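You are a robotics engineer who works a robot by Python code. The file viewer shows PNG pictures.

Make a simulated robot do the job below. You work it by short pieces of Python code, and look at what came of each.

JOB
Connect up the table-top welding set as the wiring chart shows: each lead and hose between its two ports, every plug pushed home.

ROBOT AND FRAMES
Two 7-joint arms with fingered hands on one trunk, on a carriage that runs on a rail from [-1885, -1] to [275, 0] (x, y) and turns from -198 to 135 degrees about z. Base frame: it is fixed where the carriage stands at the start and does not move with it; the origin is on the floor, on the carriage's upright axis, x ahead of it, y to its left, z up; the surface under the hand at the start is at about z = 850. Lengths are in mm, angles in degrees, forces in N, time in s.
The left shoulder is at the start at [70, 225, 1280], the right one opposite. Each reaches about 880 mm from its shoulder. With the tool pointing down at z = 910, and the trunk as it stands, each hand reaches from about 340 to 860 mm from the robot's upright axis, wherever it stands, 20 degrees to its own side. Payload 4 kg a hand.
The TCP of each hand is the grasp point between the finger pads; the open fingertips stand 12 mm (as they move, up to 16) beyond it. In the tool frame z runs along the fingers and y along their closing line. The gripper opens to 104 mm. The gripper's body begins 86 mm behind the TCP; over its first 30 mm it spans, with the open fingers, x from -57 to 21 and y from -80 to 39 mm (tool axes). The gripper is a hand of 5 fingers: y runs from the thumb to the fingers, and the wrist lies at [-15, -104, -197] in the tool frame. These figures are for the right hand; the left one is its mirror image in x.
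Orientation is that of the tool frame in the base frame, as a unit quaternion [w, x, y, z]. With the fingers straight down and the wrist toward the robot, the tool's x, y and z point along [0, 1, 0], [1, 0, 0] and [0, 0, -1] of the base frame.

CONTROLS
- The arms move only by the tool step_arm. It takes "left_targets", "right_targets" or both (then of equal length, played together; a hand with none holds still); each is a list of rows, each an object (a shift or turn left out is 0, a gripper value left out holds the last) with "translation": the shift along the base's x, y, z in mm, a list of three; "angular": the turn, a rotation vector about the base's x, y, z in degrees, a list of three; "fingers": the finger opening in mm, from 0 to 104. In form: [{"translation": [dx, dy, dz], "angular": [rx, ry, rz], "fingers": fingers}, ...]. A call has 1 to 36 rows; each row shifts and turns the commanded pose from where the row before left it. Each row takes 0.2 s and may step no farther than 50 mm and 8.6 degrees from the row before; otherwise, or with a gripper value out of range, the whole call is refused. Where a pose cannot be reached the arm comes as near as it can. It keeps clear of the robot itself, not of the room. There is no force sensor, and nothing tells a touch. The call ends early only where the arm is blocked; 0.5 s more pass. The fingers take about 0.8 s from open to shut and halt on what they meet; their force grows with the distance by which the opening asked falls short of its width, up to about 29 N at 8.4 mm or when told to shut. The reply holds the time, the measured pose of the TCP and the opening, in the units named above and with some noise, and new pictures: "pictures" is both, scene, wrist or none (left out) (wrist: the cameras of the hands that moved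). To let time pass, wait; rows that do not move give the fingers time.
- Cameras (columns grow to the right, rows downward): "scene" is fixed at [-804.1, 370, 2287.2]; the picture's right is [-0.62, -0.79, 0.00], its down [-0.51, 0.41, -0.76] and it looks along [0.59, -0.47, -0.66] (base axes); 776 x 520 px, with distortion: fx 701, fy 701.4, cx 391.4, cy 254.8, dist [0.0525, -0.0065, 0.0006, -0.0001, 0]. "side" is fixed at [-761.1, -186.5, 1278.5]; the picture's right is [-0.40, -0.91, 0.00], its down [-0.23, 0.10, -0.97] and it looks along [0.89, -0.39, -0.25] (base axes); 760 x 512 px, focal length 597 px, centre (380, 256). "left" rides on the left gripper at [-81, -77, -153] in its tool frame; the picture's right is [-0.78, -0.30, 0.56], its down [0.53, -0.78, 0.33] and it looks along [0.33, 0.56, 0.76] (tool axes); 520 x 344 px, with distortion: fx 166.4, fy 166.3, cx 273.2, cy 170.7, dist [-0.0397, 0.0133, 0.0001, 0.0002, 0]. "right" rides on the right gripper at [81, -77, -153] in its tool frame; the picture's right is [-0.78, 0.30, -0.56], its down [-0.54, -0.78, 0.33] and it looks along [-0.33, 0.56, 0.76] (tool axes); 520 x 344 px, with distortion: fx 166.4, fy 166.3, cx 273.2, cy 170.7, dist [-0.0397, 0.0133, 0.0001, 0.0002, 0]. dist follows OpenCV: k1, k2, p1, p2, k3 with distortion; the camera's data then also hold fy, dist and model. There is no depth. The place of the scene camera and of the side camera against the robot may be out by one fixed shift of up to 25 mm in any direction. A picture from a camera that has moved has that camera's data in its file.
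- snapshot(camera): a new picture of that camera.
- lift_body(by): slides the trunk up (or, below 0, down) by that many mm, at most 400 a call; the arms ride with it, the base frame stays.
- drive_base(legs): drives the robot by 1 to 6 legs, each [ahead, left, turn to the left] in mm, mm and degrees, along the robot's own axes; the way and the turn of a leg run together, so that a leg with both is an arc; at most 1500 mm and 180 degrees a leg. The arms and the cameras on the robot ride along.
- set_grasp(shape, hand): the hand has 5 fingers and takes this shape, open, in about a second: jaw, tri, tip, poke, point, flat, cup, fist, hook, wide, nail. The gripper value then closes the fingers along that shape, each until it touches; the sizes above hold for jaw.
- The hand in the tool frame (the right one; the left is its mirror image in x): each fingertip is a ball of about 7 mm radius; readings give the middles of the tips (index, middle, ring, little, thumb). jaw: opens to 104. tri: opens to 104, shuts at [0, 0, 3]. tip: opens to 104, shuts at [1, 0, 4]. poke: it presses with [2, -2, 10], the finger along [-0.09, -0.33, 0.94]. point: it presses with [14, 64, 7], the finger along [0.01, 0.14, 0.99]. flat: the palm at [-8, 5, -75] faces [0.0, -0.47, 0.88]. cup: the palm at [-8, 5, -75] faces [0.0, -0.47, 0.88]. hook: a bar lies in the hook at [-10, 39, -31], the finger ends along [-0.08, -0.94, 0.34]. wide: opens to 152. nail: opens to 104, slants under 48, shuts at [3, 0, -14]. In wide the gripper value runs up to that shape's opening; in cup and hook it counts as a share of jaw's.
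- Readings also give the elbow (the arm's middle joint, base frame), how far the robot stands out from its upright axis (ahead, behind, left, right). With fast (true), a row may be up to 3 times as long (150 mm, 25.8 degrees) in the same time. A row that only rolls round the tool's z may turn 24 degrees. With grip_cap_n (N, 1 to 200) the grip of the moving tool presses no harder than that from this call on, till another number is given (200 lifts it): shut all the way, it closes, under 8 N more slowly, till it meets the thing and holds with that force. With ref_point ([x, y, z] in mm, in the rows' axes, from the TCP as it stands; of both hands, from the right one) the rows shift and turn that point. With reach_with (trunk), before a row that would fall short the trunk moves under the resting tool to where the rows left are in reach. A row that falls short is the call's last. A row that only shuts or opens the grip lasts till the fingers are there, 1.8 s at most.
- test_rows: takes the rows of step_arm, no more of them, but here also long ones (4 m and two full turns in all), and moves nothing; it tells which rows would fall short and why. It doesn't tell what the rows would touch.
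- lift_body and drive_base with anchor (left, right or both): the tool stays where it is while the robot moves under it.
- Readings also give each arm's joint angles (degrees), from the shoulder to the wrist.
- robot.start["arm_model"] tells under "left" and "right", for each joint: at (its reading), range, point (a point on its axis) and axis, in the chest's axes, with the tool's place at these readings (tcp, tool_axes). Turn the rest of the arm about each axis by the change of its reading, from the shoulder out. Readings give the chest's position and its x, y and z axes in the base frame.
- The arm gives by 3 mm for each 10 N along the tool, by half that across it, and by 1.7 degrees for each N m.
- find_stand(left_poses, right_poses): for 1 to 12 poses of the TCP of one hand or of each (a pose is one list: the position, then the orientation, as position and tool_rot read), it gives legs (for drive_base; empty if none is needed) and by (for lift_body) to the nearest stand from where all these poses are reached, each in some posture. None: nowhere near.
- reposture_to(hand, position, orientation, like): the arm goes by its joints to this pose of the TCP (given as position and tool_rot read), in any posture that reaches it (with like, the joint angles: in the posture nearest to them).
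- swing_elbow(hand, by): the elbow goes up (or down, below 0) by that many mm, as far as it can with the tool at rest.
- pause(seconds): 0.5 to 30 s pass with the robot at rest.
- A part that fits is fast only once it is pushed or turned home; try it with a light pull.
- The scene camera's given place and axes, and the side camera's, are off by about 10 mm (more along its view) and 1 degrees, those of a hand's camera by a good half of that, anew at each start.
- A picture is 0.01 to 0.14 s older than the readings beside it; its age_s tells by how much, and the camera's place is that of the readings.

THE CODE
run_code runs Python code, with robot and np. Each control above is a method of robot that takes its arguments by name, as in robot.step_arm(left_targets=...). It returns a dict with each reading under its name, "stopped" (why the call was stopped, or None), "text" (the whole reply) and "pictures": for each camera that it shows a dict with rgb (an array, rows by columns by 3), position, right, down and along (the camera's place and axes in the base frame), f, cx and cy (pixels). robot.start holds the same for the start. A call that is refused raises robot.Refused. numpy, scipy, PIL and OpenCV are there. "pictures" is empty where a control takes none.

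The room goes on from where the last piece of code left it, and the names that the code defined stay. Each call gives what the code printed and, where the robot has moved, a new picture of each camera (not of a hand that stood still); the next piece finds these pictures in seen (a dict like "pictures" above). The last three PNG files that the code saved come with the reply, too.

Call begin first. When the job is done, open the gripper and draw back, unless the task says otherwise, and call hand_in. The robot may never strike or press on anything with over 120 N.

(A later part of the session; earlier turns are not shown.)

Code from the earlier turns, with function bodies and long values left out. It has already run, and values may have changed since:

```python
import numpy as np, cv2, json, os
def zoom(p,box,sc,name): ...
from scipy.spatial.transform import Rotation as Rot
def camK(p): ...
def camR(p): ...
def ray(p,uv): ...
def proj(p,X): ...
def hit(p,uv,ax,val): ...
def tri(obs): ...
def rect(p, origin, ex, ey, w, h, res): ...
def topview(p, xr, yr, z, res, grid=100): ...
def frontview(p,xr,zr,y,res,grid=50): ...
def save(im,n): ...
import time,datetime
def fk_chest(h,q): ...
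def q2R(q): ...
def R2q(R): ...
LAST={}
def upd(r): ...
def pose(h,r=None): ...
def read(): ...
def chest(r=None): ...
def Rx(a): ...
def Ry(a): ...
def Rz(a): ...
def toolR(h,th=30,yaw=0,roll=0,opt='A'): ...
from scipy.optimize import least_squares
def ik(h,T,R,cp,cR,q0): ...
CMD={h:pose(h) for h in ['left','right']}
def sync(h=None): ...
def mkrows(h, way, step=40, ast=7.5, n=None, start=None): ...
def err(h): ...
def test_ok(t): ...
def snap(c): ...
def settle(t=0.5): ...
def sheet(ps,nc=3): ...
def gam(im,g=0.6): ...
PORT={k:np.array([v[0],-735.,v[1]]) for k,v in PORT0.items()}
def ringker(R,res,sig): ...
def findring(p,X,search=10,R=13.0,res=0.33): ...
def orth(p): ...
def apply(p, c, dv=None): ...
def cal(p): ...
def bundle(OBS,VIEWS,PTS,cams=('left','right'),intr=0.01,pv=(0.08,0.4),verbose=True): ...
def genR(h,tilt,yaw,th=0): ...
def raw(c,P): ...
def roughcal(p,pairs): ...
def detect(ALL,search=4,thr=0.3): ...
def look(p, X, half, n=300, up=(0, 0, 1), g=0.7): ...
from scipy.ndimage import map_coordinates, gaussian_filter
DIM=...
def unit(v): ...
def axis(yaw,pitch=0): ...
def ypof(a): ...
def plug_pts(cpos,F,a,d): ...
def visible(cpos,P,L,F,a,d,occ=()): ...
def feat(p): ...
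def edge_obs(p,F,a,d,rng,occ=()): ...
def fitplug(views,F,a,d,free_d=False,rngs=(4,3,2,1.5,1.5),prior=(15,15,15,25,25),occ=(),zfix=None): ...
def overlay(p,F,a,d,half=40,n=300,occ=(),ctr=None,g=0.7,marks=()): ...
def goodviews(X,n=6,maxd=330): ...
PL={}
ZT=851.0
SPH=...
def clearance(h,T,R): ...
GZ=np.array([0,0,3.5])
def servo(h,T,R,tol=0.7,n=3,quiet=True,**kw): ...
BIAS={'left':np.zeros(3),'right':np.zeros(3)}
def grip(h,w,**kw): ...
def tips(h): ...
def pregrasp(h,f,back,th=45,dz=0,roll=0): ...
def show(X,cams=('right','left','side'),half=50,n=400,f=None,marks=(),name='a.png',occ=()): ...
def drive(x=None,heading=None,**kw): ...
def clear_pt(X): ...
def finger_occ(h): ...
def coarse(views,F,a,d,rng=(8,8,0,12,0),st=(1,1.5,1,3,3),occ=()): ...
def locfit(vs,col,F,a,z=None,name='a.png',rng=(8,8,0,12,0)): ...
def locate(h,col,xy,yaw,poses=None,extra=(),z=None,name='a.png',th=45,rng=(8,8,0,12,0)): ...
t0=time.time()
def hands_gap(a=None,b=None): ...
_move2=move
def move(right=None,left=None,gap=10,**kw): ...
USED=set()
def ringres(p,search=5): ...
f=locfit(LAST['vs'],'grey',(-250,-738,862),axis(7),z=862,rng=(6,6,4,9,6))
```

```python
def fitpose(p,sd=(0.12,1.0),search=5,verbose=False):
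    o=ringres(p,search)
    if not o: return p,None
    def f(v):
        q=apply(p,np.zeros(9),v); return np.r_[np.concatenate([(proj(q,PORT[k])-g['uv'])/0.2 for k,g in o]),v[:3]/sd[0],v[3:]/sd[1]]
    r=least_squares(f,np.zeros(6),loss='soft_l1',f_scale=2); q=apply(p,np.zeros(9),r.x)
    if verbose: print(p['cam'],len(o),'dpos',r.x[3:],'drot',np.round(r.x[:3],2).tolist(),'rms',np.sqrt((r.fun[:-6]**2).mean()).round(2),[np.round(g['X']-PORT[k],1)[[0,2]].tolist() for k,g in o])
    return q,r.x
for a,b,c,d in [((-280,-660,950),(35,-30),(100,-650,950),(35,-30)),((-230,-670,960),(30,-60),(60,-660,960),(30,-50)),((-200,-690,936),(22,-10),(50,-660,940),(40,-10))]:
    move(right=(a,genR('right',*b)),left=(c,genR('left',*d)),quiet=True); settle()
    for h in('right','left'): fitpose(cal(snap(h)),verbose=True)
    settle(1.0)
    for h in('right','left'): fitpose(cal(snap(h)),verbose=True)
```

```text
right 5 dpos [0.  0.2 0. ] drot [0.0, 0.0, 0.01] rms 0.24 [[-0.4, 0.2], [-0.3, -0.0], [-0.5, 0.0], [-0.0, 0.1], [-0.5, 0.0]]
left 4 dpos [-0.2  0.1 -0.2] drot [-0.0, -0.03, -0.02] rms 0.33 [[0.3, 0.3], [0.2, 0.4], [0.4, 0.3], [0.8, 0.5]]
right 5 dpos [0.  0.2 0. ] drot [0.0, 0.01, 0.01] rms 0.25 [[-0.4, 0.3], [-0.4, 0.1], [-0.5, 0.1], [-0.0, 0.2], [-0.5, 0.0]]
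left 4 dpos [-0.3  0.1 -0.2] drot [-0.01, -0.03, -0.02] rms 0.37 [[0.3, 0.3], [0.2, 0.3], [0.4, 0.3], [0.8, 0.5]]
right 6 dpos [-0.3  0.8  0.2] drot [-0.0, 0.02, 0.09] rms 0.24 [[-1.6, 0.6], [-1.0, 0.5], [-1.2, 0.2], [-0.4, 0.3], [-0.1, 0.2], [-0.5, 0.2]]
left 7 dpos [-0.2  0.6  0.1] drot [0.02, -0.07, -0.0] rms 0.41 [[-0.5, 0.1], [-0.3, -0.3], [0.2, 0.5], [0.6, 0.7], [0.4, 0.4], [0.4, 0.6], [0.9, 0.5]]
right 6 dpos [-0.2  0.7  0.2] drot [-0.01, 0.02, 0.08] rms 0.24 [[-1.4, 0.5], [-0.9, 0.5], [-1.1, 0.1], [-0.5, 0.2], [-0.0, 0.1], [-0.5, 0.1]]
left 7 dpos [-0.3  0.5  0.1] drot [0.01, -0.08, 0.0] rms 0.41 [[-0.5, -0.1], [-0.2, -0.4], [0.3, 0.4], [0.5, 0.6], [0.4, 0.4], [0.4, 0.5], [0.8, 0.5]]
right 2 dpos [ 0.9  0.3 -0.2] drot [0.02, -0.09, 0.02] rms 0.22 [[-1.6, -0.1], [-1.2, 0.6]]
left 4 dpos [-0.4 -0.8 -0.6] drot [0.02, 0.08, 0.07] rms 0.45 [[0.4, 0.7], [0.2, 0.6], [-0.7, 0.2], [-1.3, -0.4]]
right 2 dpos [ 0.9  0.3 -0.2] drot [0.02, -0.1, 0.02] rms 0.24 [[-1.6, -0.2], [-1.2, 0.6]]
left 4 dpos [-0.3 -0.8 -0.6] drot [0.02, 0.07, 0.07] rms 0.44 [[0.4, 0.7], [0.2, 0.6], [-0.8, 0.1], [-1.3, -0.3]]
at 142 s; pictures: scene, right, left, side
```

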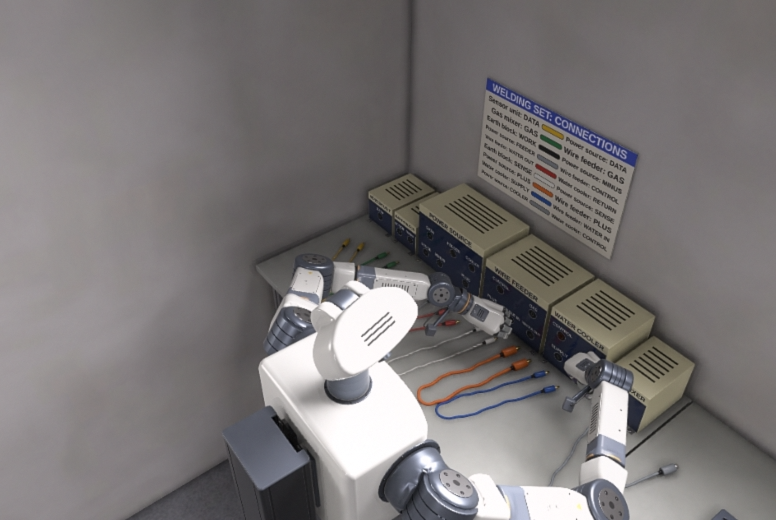

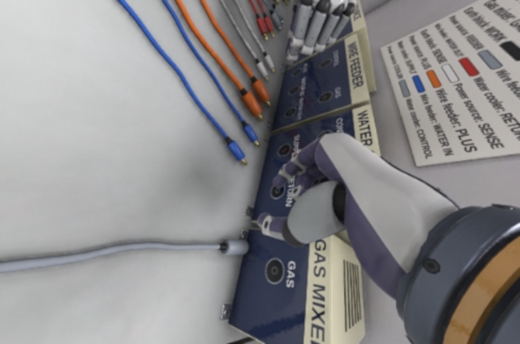

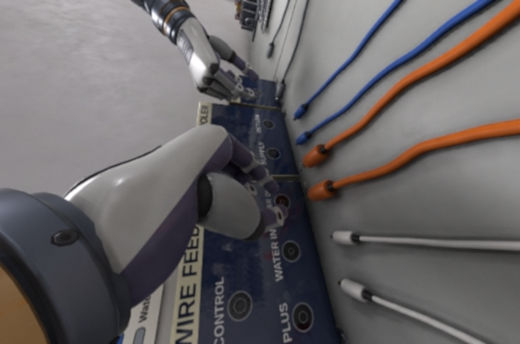

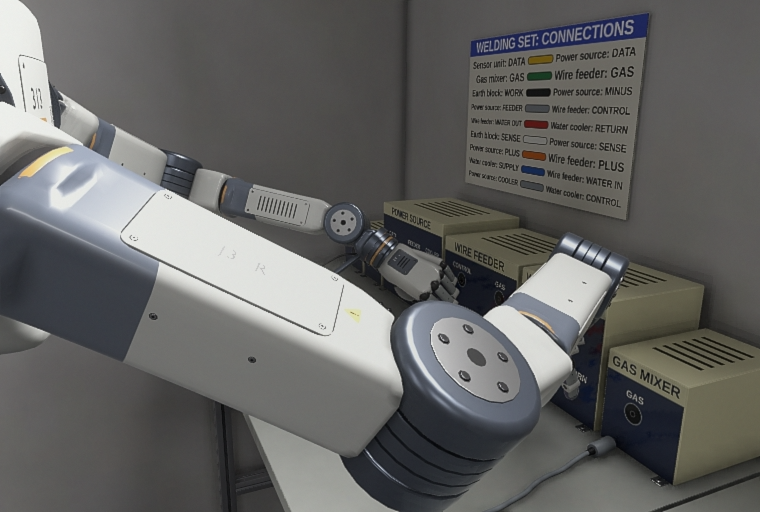

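```python
def pick(h,f,back=None,th=45,dz=0.3,roll=0,extra=16,hover=45,lift=25,cap=200):
    d=f['d']; back=back or d[1]*0.55
    T,R=pregrasp(h,f,back,th,dz,roll); w=2*d[0]+extra
    move(**{h:(T+[0,0,hover]+BIAS[h],R),'f'+h[0]:w},quiet=True)
    servo(h,T+[0,0,18],R,step=15,n=2); e=servo(h,T,R,step=8,n=2,tol=0.8)
    Tm,Rm=pose(h)
    grip(h,2*d[0]+2); grip(h,0,grip_cap_n=cap); settle()
    print(h,'pick err',e,'w',LAST[h+'_width'],LAST[h+'_fingertips'][0],LAST[h+'_fingertips'][4])
    # plug in the tool frame (first guess)
    Ft=Rm.T@(f['F']-Tm); at=Rm.T@f['a']; Ft[1]=0; at[1]=0
    HELD[h]=dict(F=Ft,a=unit(at),d=d,col=f.get('col'))
    if lift: move(**{h:(CMD[h][0]+[0,0,lift],None)},step=8,quiet=True); settle(); print('lifted w',LAST[h+'_width'])
HELD={}
def held(h):
    T,R=pose(h); g=HELD[h]; a=R@g['a']; return dict(F=T+R@g['F'],a=a,d=g['d'],yp=np.array(ypof(a)))
def place(h,xy,yaw,th=45,up=50,dz=1.0):
    R=toolR(h,th,yaw); d=HELD[h]['d']; T=np.array([*xy,ZT+d[0]+dz])-R@GZ
    move(**{h:(T+[0,0,30],R)},quiet=True); servo(h,T,R,step=10,n=1,tol=1)
    f=held(h); f['col']=HELD[h]['col']
    grip(h,2*d[0]+14); settle()
    move(**{h:(CMD[h][0]+[0,8,up],None)},step=15,quiet=True); settle(); HELD.pop(h); return f
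f['F']=np.array([-250.5,-738,861.5])
pick('right',f,back=19,dz=1.0,lift=10)
move(right=[(CMD['right'][0]+[0,25,25],None),((-385,-690,900),toolR('right',45,-10))],step=20); settle()
ps=show(pose('right')[0],f=held('right'),cams=('right','side'))
```

```text
right pick err [-0.2  0.3  1.3] w 15.9 [0.3, 14.0, 2.8] [-0.9, -12.3, 1.8]
lifted w 15.9
right [-384.1 -689.   900.3] err [0.9 1.  0.3] [ 0.1 -0.2  0.1] w 15.8 q [ 42.9  40.3 -53.   77.5  74.6 -31.1 -81. ]
at 157 s; pictures: scene, right, side, a.png
```

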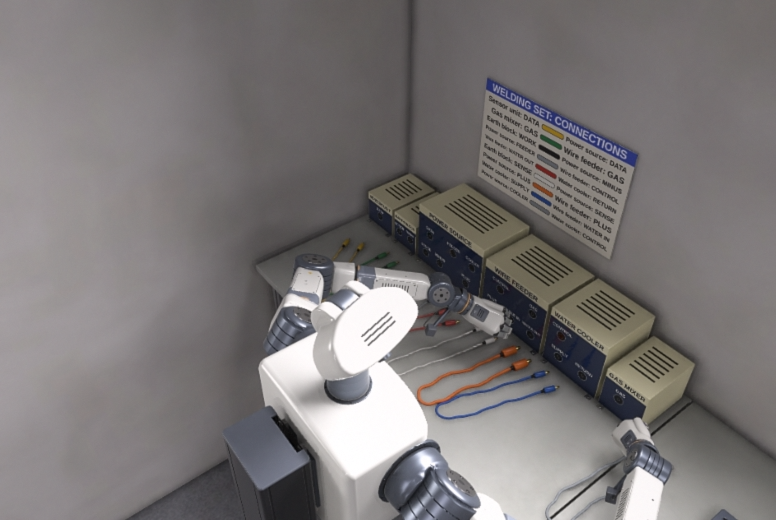

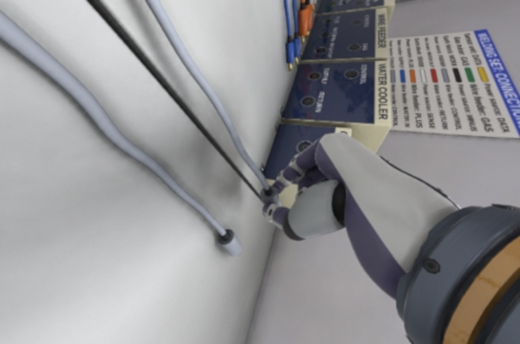

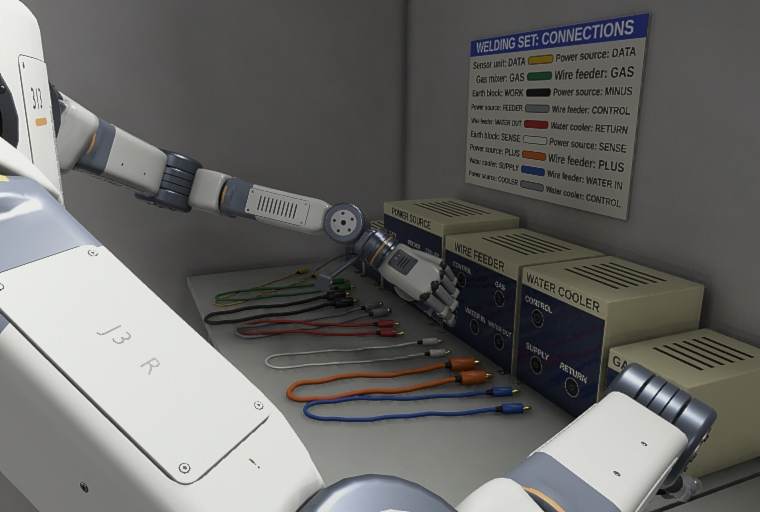

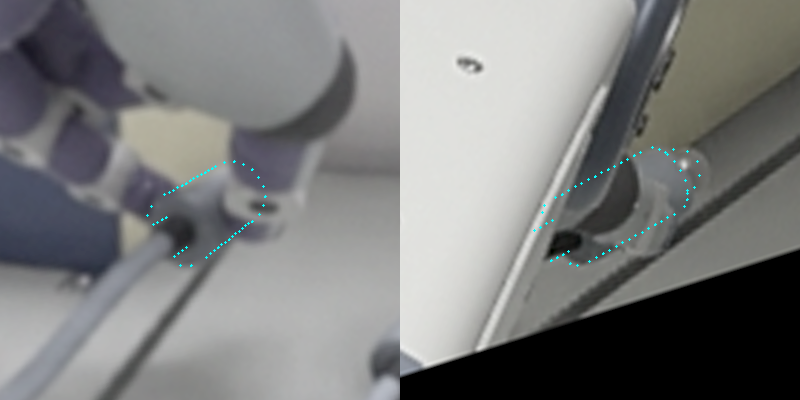

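```python
g=place('right',(-392,-712),-8,dz=2)
move(right=((-330,-600,1030),toolR('right',30,-10)),left=((20,-600,1030),toolR('left',30,0)))
settle()
def overview(xr,cams=('right','left'),yr=(-780,-300),res=0.8,name='a.png',g=0.8,z=856):
    save(np.vstack([gam(topview(cal(snap(c)),xr,yr,z,res,50),g) for c in cams]),name)
overview((-550,350),cams=('right','scene'))
```

```text
right [-330.9 -599.9 1030.9] err [-0.9  0.1  0.9] [-0.  -0.1  0. ] w 33.1 q [ 53.3  47.8 -52.7 103.4  70.6 -56.7 -46.9]
left [  17.9 -599.2 1027.9] err [-2.1  0.8 -2.1] [ 0.3 -0.1 -0.1] w 15.0 q [ 66.   55.2 -70.5 101.9  87.6 -47.2 -58.7]
at 166 s; pictures: scene, right, left, side, a.png
```

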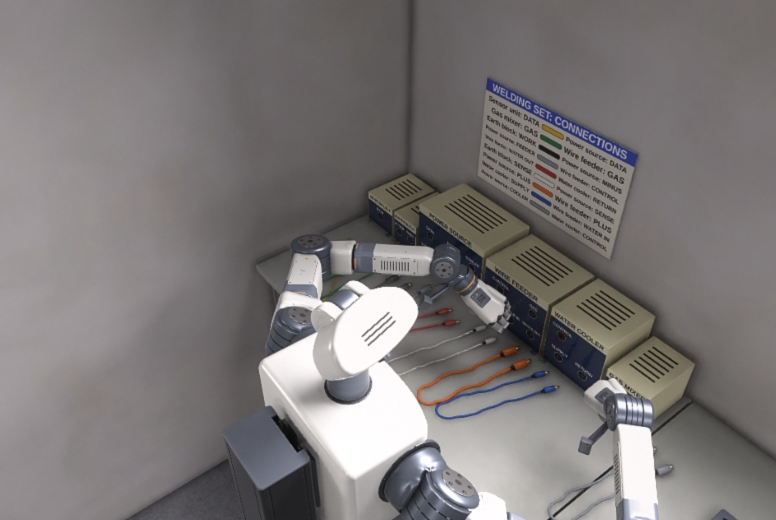

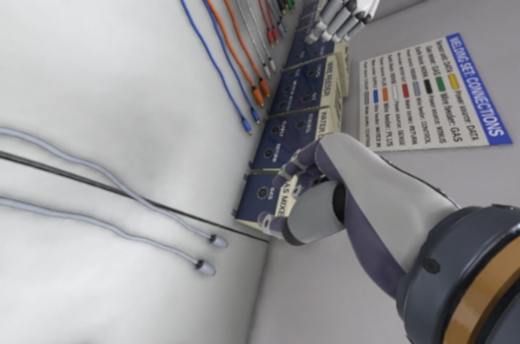

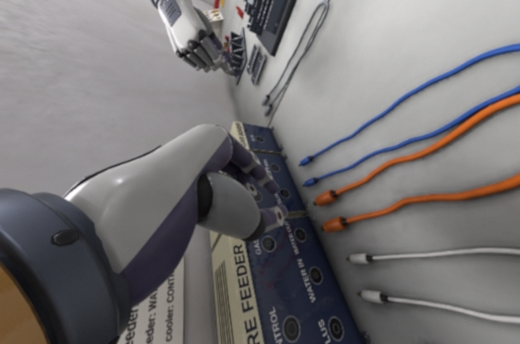

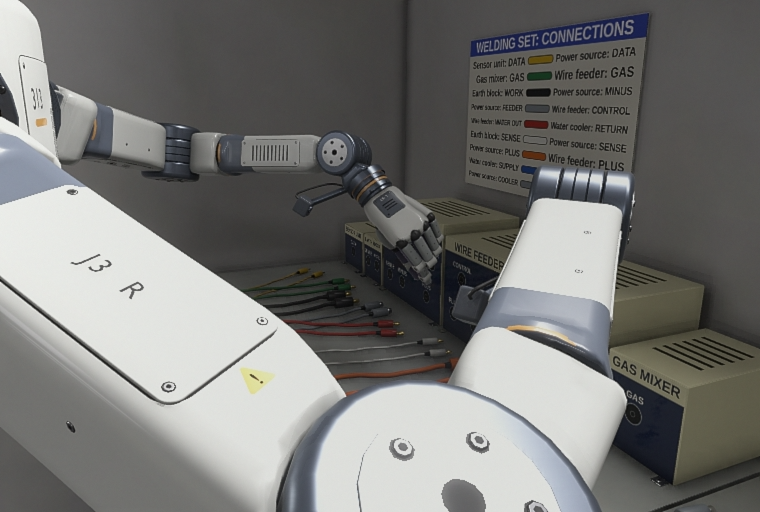

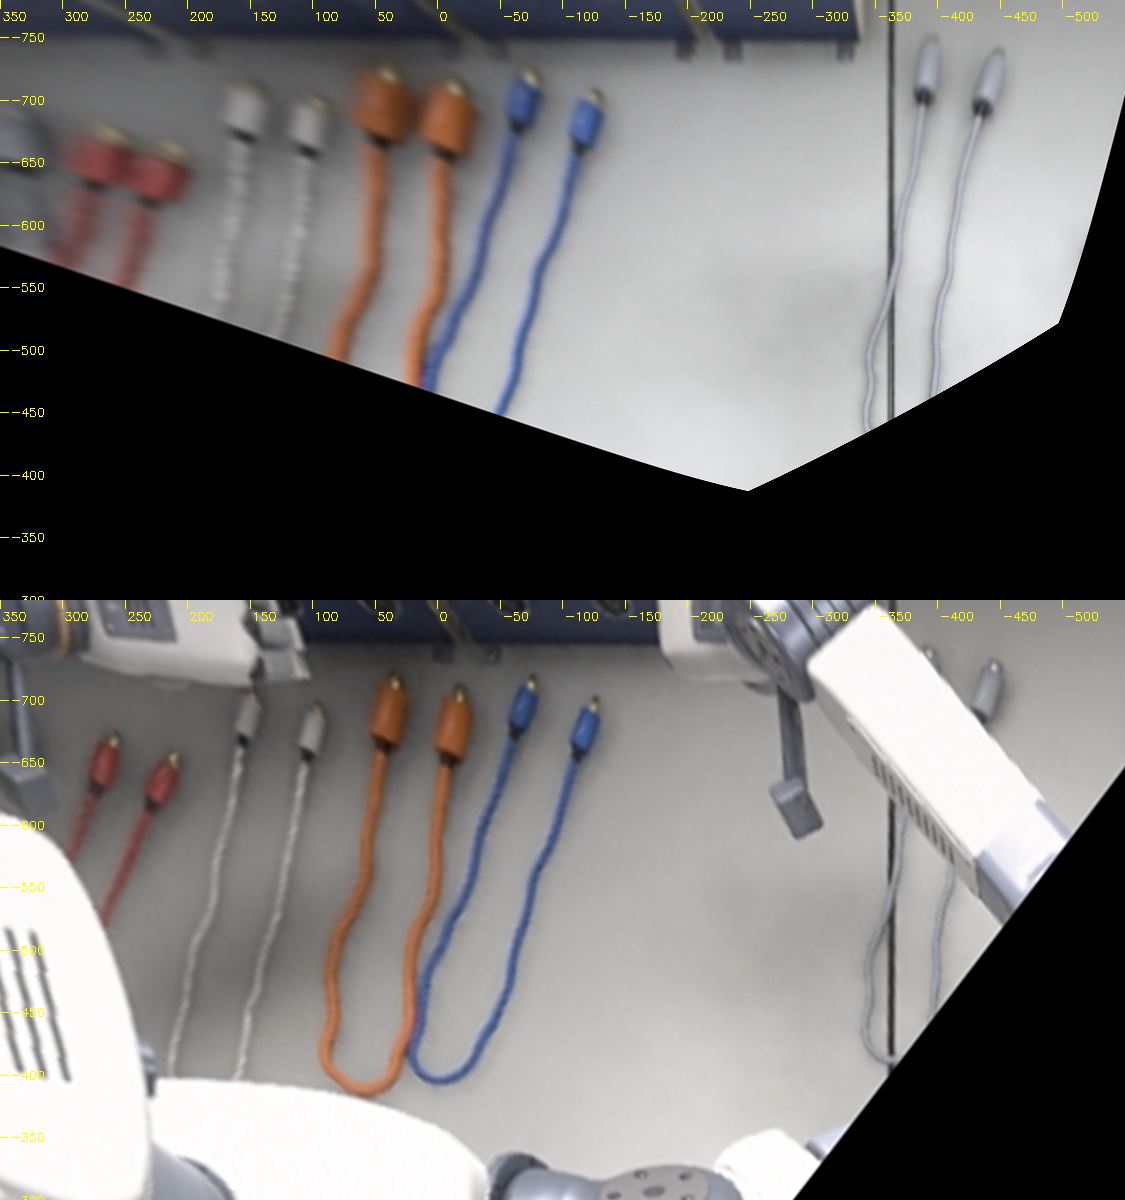

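```python
def shoulder(h):
    cp,cR=chest(); return cp+cR@np.array([70,225 if h=='left' else -225,0.])
def wristpt(h,T,R): return np.array(T)+R@np.array([-15 if h=='right' else 15,-104,-197.])
def swivel(h):
    S=shoulder(h); W=wristpt(h,*pose(h)); E=np.array(LAST[h+'_elbow']); u=unit(W-S); dn=unit(np.array([0,0,-1.])+u[2]*u); out=np.cross(u,dn)
    if out[0]*(1 if h=='left' else -1)<0: out=-out
    v=E-S-((E-S)@u)*u; return round(np.degrees(np.arctan2(v@out,v@dn))),round(np.linalg.norm(v)),round(np.linalg.norm(W-S))
print(LAST['left_elbow'],swivel('left'),swivel('right'))
r=upd(robot.swing_elbow(hand='left',by=-170)); print(r['stopped'],r['left_elbow'],r['left_joint angles'],swivel('left'),err('left'))
for T,o in [((20,-660,950),(45,0)),((80,-660,1100),(45,0)),((50,-660,1000),(45,-10))]:
    move(left=(T,toolR('left',*o))); print(LAST['left_elbow'],swivel('left'))
```

```text
[335.5, -276.3, 1202.0] (81, 241, 447) (67, 244, 441)
None [221.6, -262.3, 1037.0] [33.3, 27.7, -14.9, 101.8, 62.1, -84.0, -69.7] (32, 242, 448) (array([-2.6,  0.5, -1.9]), array([ 0.2,  0.3, -0. ]))
left [  17.3 -660.5  949. ] err [-2.7 -0.5 -1. ] [ 0.1 -0.  -0.1] w 15.0 q [ 26.7  24.2 -16.3  90.5  58.1 -60.9 -90.9]
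[206.9, -235.1, 1008.6] (32, 222, 493)
left [  78.  -659.4 1099.5] err [-2.   0.6 -0.5] [0.1 0.  0. ] w 15.0 q [ 39.1  32.3 -11.   96.2  66.2 -77.  -82.6]
[245.7, -273.5, 1067.4] (32, 231, 469)
left [  47.7 -660.7 1000.3] err [-2.3 -0.7  0.3] [0.2 0.1 0.3] w 15.0 q [  32.5   28.4  -12.9   87.8   71.1  -71.7 -100.8]
[227.6, -258.2, 1036.4] (32, 214, 503)
at 172 s; pictures: scene, left, side
```

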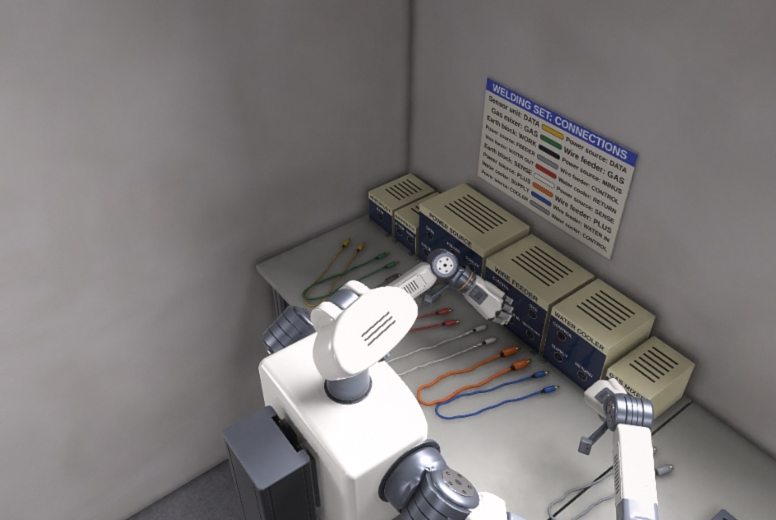

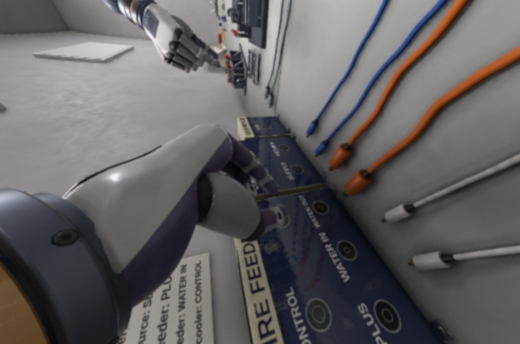

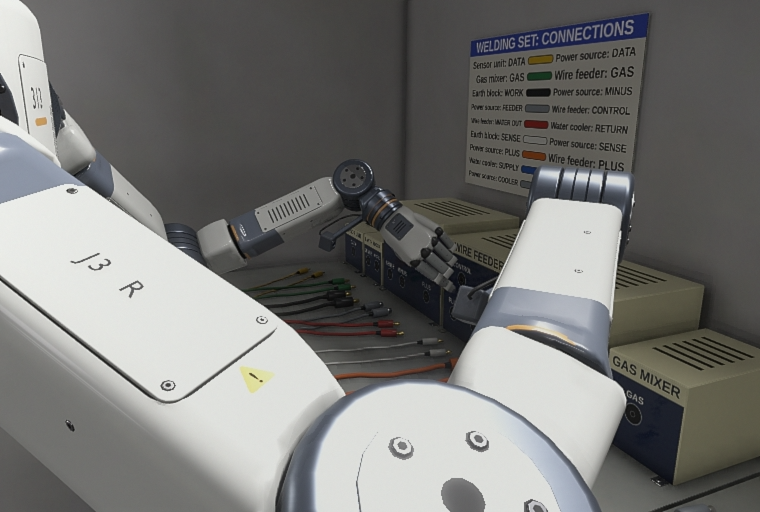

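```python
def elbow_pred(h,T,R,sw=None):
    S=shoulder(h); W=wristpt(h,T,R); D=min(np.linalg.norm(W-S),658); u=unit(W-S); dn=unit(np.array([0,0,-1.])+u[2]*u); out=np.cross(u,dn)
    if out[0]*(1 if h=='left' else -1)<0: out=-out
    a=(340**2-320**2+D*D)/(2*D); r=np.sqrt(max(340**2-a*a,0)); sw=np.radians(swivel(h)[0] if sw is None else sw)
    return S+u*a+r*(np.cos(sw)*dn+np.sin(sw)*out),W
_cl0=clearance
def clearance(h,T,R):
    out=_cl0(h,T,R); E,W=elbow_pred(h,T,R)
    for n,X,r in(('elbow',E,75),('fore1',E*0.66+W*0.34,58),('fore2',E*0.33+W*0.67,55)):
        for k,v in clear_pt(X).items(): out.append((round(v-r,1),n,k))
    return sorted(out)
def lift(by):
    r=upd(robot.lift_body(by=by)); settle(); sync(); print('lift',r['stopped'],LAST['chest position']); 
print(elbow_pred('left',*pose('left'))[0],LAST['left_elbow'])
move(left=((30,-640,1060),toolR('left',40,-10)),right=((-270,-620,1060),toolR('right',40,-10)),quiet=True)
drive(230,-80); lift(-50)
print(LAST['left_elbow'],LAST['right_elbow'],clearance('left',*pose('left'))[:3])
```

```text
[ 226.7 -257.8 1036.4] [227.6, -258.2, 1036.4]
drive None [229.0, 0.9, -80.0] [ 234.8 -633.2 1060. ] [ 531.2 -593.5 1059.8]
lift None [229.6, -0.1, 1229.2]
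[661.3, -200.7, 1008.6] [-144.1, -371.6, 1084.4] [(np.float64(62.4), 'elbow', 'wall'), (np.float64(88.8), 'fore1', 'wall'), (np.float64(100.9), 'fore2', 'wall')]
at 179 s; pictures: scene, right, left, side
```

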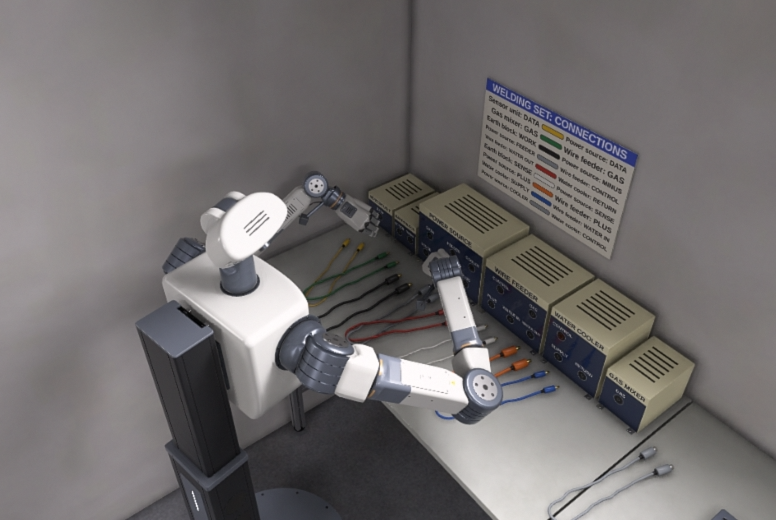

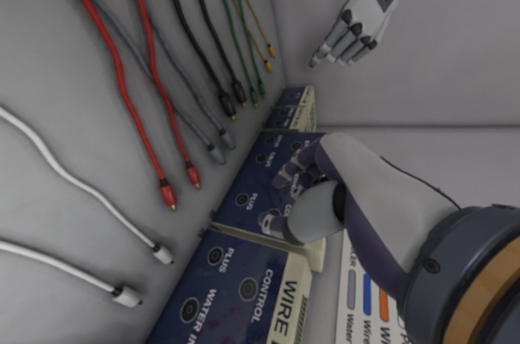

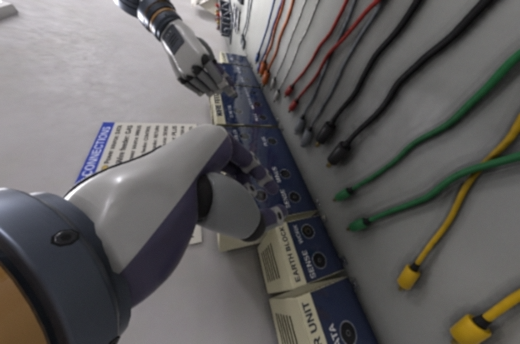

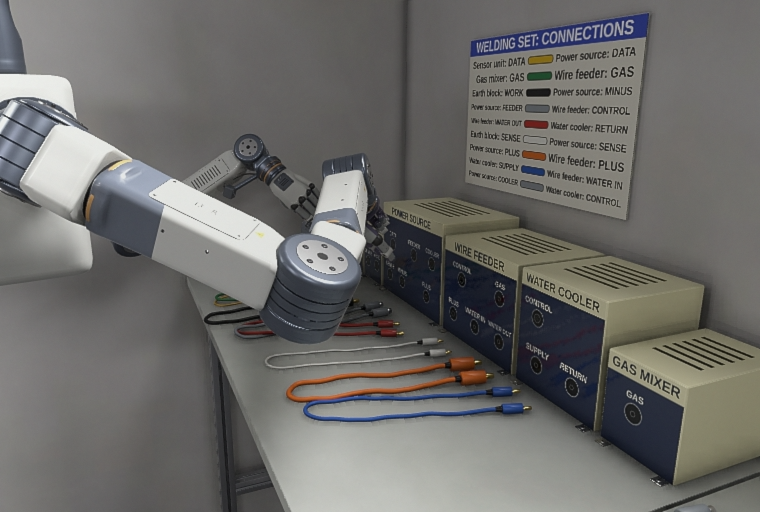

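```python
def view(c,verbose=False):
    p=cal(snap(c))
    if c in('left','right'):
        LOG.append(snap(c)); return fitpose(p,verbose=verbose)[0]
    return p
LOG=[]
move(left=((610,-620,1000),toolR('left',30,25)),quiet=True); settle(); v1=view('left',True)
T,R=pregrasp('right',PL['greenR'],15)
move(right=[(T+[-80,0,90],toolR('right',30,-10))],fr=30,quiet=True); settle(); v2=view('right',True)
move(right=[(T+[0,0,40],R)]); settle(); v3=view('right',True); v4=view('left')
print(swivel('right'),hands_gap())
fR=locfit([v1,v2,v3],'green',PL['greenR']['F'],PL['greenR']['a'],rng=(3,3,0,3,0))
fL=locfit([v1,v2,v3],'green',PL['greenL']['F'],PL['greenL']['a'],rng=(3,3,0,3,0),name='b.png')
```

```text
left 4 dpos [ 0.3 -0.6  0.4] drot [-0.05, 0.0, 0.04] rms 0.37 [[-0.6, -1.5], [-1.2, -1.2], [-1.0, -1.4], [-1.2, -0.9]]
right 2 dpos [ 1.2 -1.7  0.4] drot [-0.06, 0.07, 0.05] rms 0.49 [[0.5, -1.3], [-1.8, -1.3]]
right [ 515.5 -652.3  902.6] err [-0.1  0.9  2.1] [0.1 0.1 0. ] w 30.3 q [ 62.6  -7.  -77.9  56.3  19.4 -43.2  -8.4]
right 3 dpos [1.  0.3 0.6] drot [-0.03, 0.06, 0.09] rms 0.66 [[-2.1, -0.5], [-1.2, -1.0], [-1.6, -0.6]]
(63, 140, 601) (np.float64(17.6), 'mcp', 'tip')
[ 512.8 -669.5  859. ] [-7.8  0.6] n 172 rms 0.32
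[ 566.4 -673.2  859.1] [-4.2  0.2] n 171 rms 0.3
at 184 s; pictures: scene, right, left, side, a.png, b.png
```

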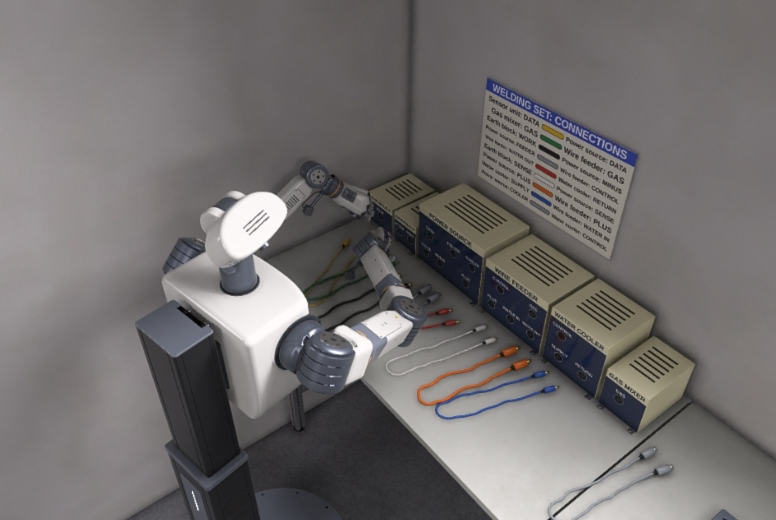

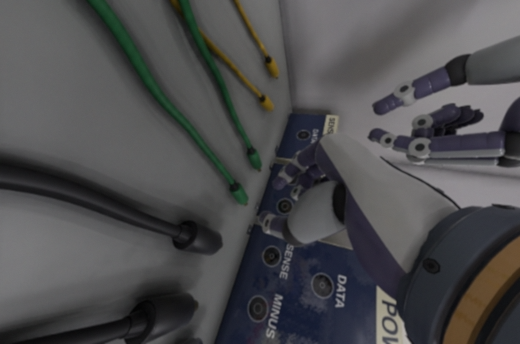

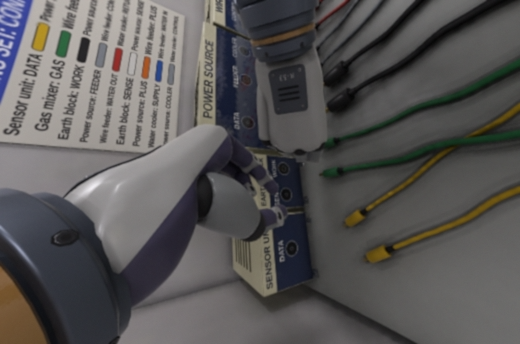

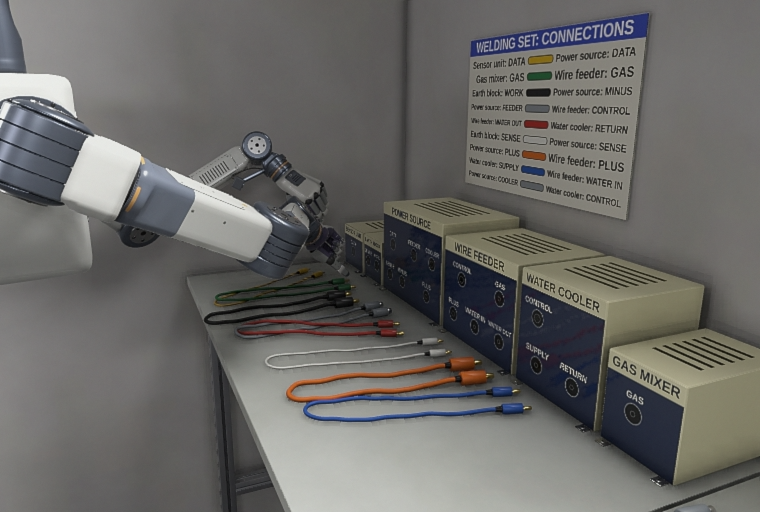

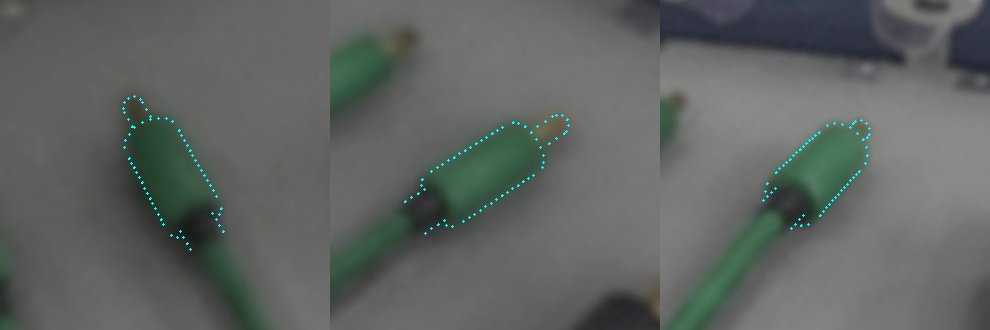

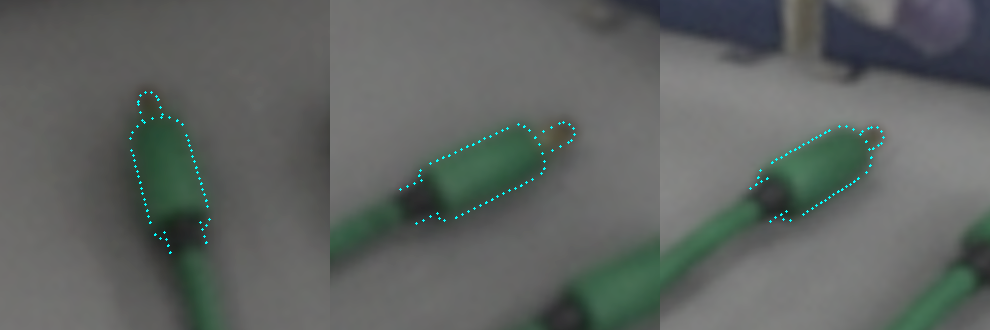

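```python
pick('right',fR,back=15.5,dz=0.0,lift=25)
ps=show(pose('right')[0],f=held('right'),cams=('right','left'),name='a.png')
move(right=((435,-655,915),toolR('right',45,-8)),step=20); settle(); print(LAST['right_width'])
fL=locate('left','green',fL['F'][:2],fL['yp'][0],poses=[((20,0,85),30,15),((0,0,45),45,0)],extra=['right'],name='b.png',rng=(10,10,0,15,0))
```

```text
right pick err [-0.5 -0.5  0.1] w 11.8 [1.1, 10.1, 2.5] [-1.4, -11.7, 0.9]
lifted w 13.8
right [ 434.6 -655.3  915.3] err [-0.4 -0.3  0.3] [-0.  -0.2  0.2] w 13.3 q [ 65.9   8.5 -83.6  75.2  22.6 -46.2  -2.3]
13.3
[ 567.  -673.8  858.2] [-6.7 -0.8] n 162 rms 0.4
at 200 s; pictures: scene, right, left, side, a.png, b.png
```

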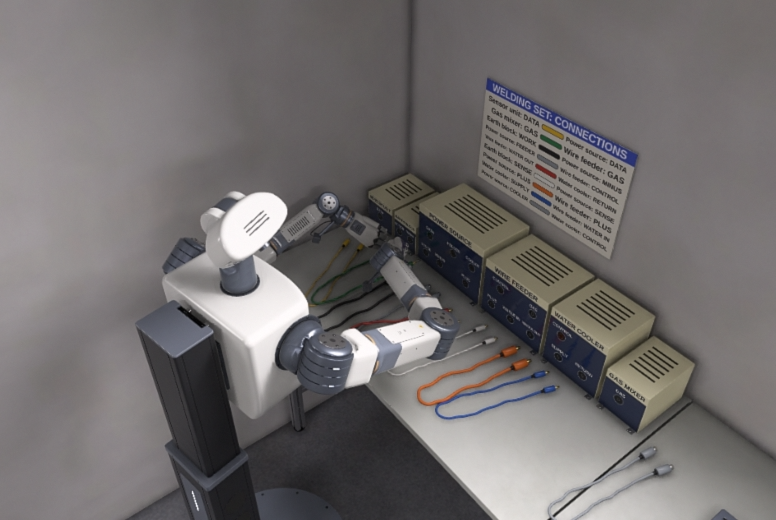

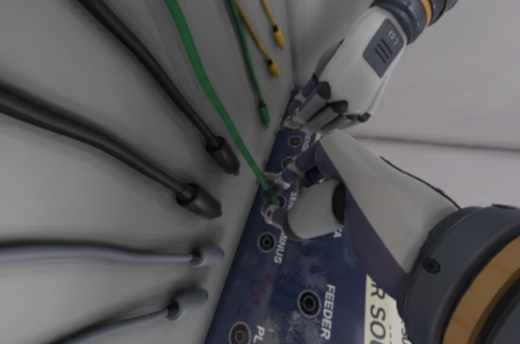

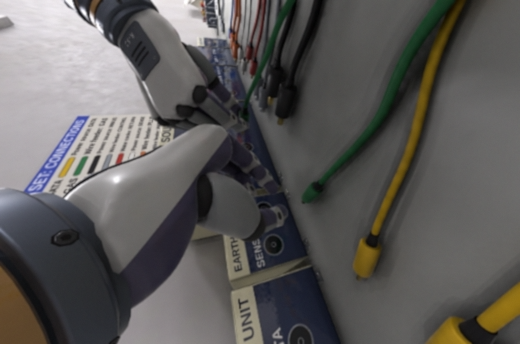

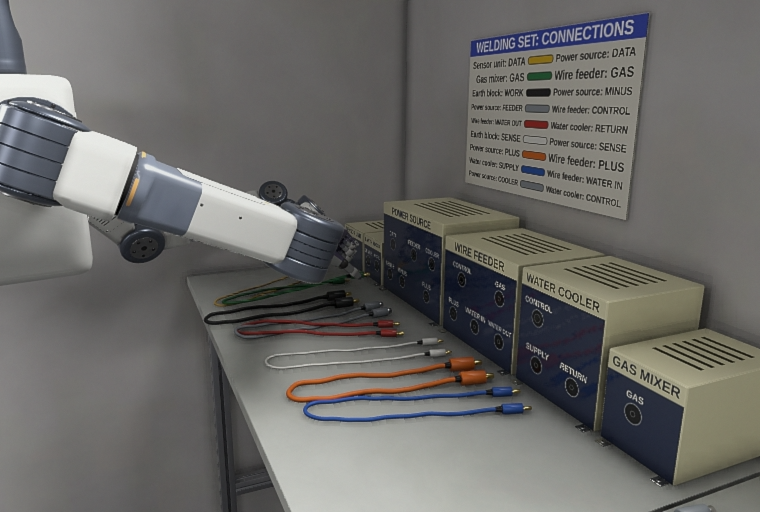

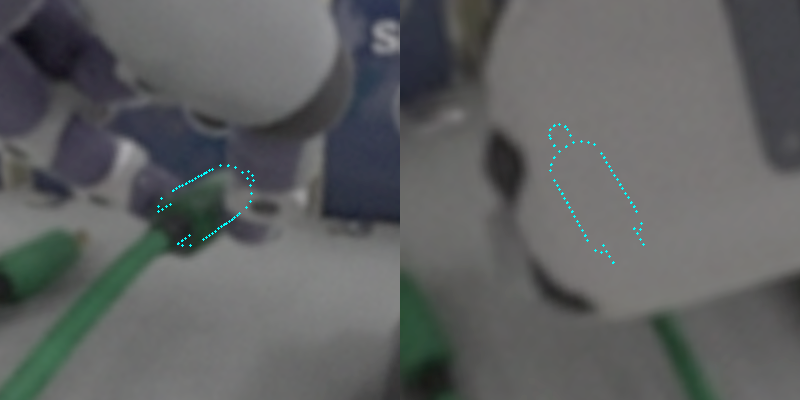

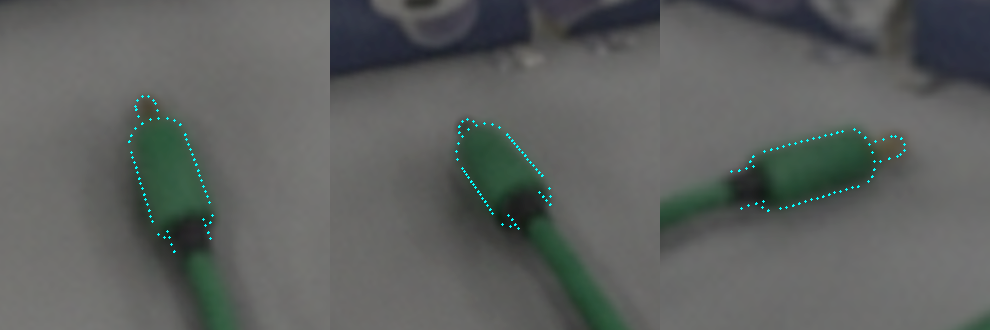

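```python
T,R=pregrasp('left',fL,15.5); print(clearance('left',T,R)[:4],hands_gap(None,(T,R)))
pick('left',fL,back=15.5,dz=0.0,lift=25)
print(LAST['left_elbow'])
move(right=((400,-640,1000),toolR('right',45,0)),left=((560,-640,1000),toolR('left',45,0)),step=20); settle()
print(LAST['right_width'],LAST['left_width'])
```

```text
[(np.float64(24.6), 'idxk', 'table'), (np.float64(30.9), 'midk', 'table'), (np.float64(33.4), 'thb', 'table'), (np.float64(34.8), 'cam', 'table')] (np.float64(31.1), 'idxk', 'mcp')
left pick err [-0.8 -0.1  0.4] w 12.7 [-1.0, 11.9, 3.6] [1.4, -11.0, 1.7]
lifted w 13.7
[629.3, -227.6, 1008.2]
right [ 400.2 -639.2 1001.1] err [0.2 0.8 1.1] [-0.1 -0.1 -0.1] w 13.4 q [ 74.1  19.  -82.5  90.2  37.4 -48.1 -11.5]
left [ 558.8 -638.7  999.4] err [-1.2  1.3 -0.6] [0.1 0.2 0. ] w 13.7 q [  42.4   27.9  -15.2   81.    73.4  -75.6 -100.9]
13.4 13.5
at 214 s; pictures: scene, right, left, side
```

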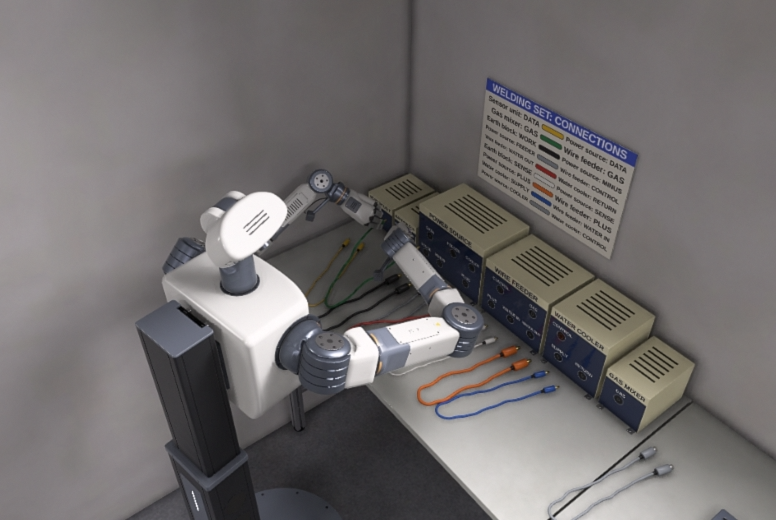

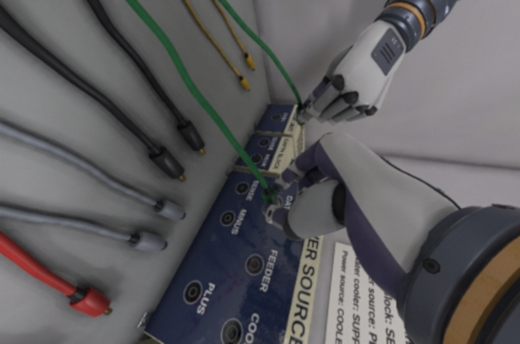

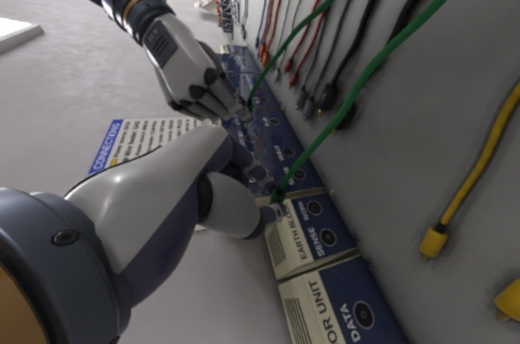

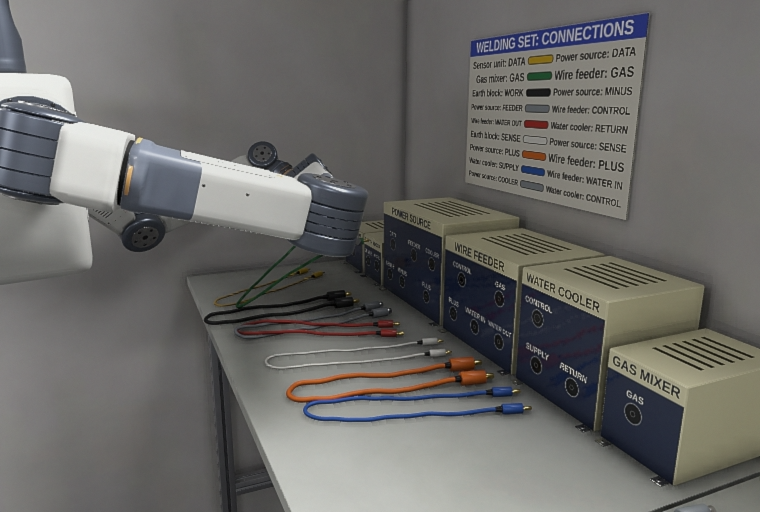

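```python
move(right=((390,-640,1080),toolR('right',60,0)),left=((560,-640,1080),toolR('left',60,0)),step=20)
lift(110); print(LAST['right_width'],LAST['left_width'])
```

```text
right [ 390.6 -639.6 1080.7] err [0.6 0.4 0.7] [ 0.2 -0.  -0.2] w 13.4 q [ 76.9  21.6 -80.5  99.9  24.5 -53.9  -9. ]
left [ 559.8 -639.2 1078.3] err [-0.2  0.8 -1.7] [-0.2  0.2 -0.1] w 13.5 q [  40.6   29.4  -10.4   90.9   74.9  -69.9 -104.2]
lift None [229.0, -0.5, 1340.2]
14.2 13.5
at 218 s; pictures: scene, right, left, side
```

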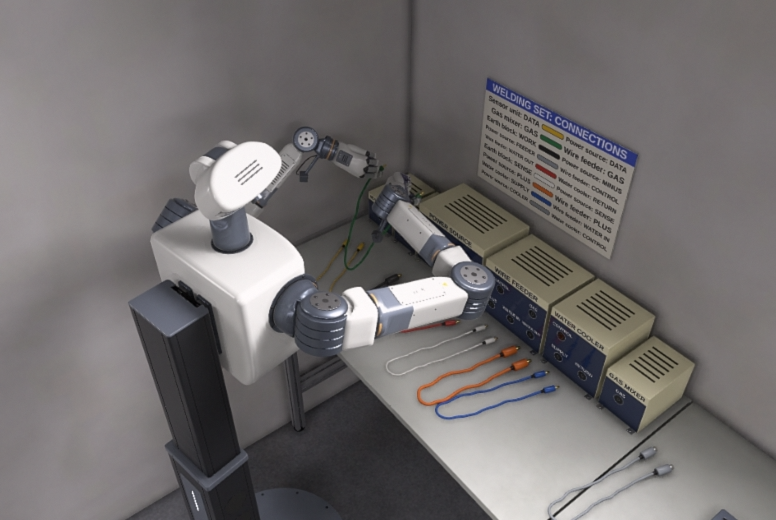

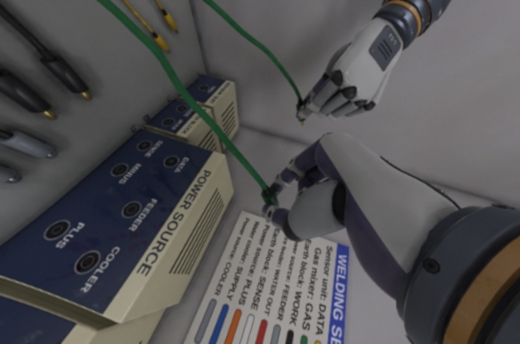

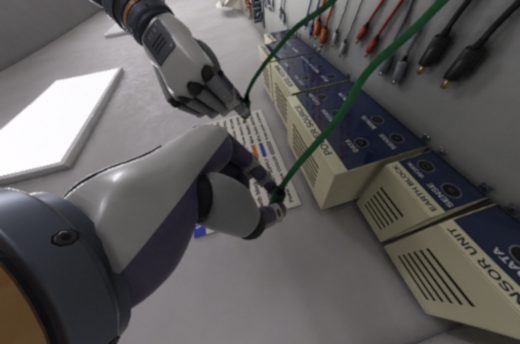

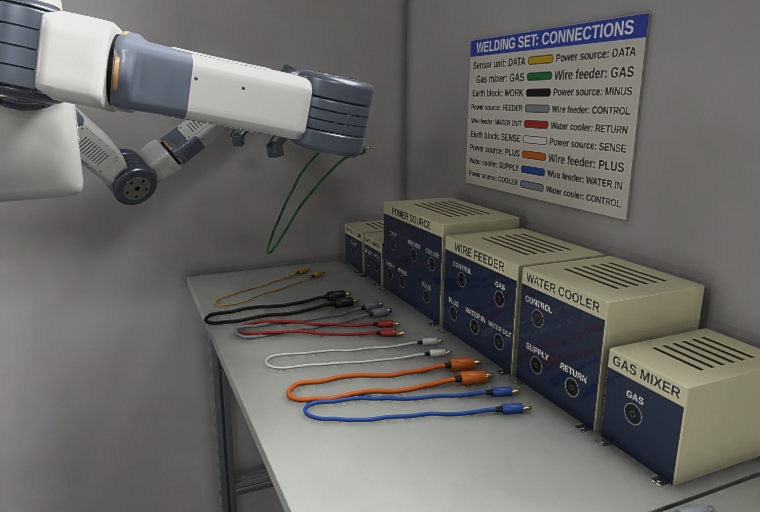

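```python
drive(-130,-90)
move(right=((-290,-640,1170),toolR('right',55,0)),left=((-120,-640,1170),toolR('left',55,0)),step=25)
lift(-90)
move(right=((-280,-660,950),toolR('right',45,0)),left=((-120,-660,950),toolR('left',45,0)),step=20); settle()
print(swivel('right'),swivel('left'),LAST['left_elbow'],LAST['right_elbow'])
ps=show(pose('right')[0],f=held('right'),name='a.png',half=45)
ps=show(pose('left')[0],f=held('left'),name='b.png',half=45)
```

```text
drive None [-122.9, 4.0, -90.3] [ -81.4 -658.3 1190.8] [  85.1 -688.  1189.1]
right [-288.4 -640.7 1170.8] err [ 1.6 -0.7  0.8] [ 0.1 -0.  -0.4] w 13.9 q [ 86.6  57.1 -93.4 107.9  67.3 -23.4 -45.7]
left [-122.2 -641.6 1170.3] err [-2.2 -1.6  0.3] [-0.2  0.1 -0. ] w 14.0 q [ 40.6  11.5 -31.2 104.9  34.8 -68.  -64.4]
lift None [-124.3, -0.1, 1249.9]
right [-281.3 -660.3  949.2] err [-1.3 -0.3 -0.8] [-0.4  0.2  0. ] w 14.0 q [  79.1   47.7 -100.3   92.1   83.3  -16.4  -61.4]
left [-118.9 -659.   950.4] err [1.1 1.  0.4] [ 0.  -0.3 -0.1] w 12.9 q [ 37.5  13.2 -36.3  89.7  40.9 -57.5 -67.9]
(98, 219, 489) (31, 214, 498) [160.5, -286.6, 997.5] [-586.3, -303.3, 1198.3]
at 230 s; pictures: scene, right, left, side, a.png, b.png
```

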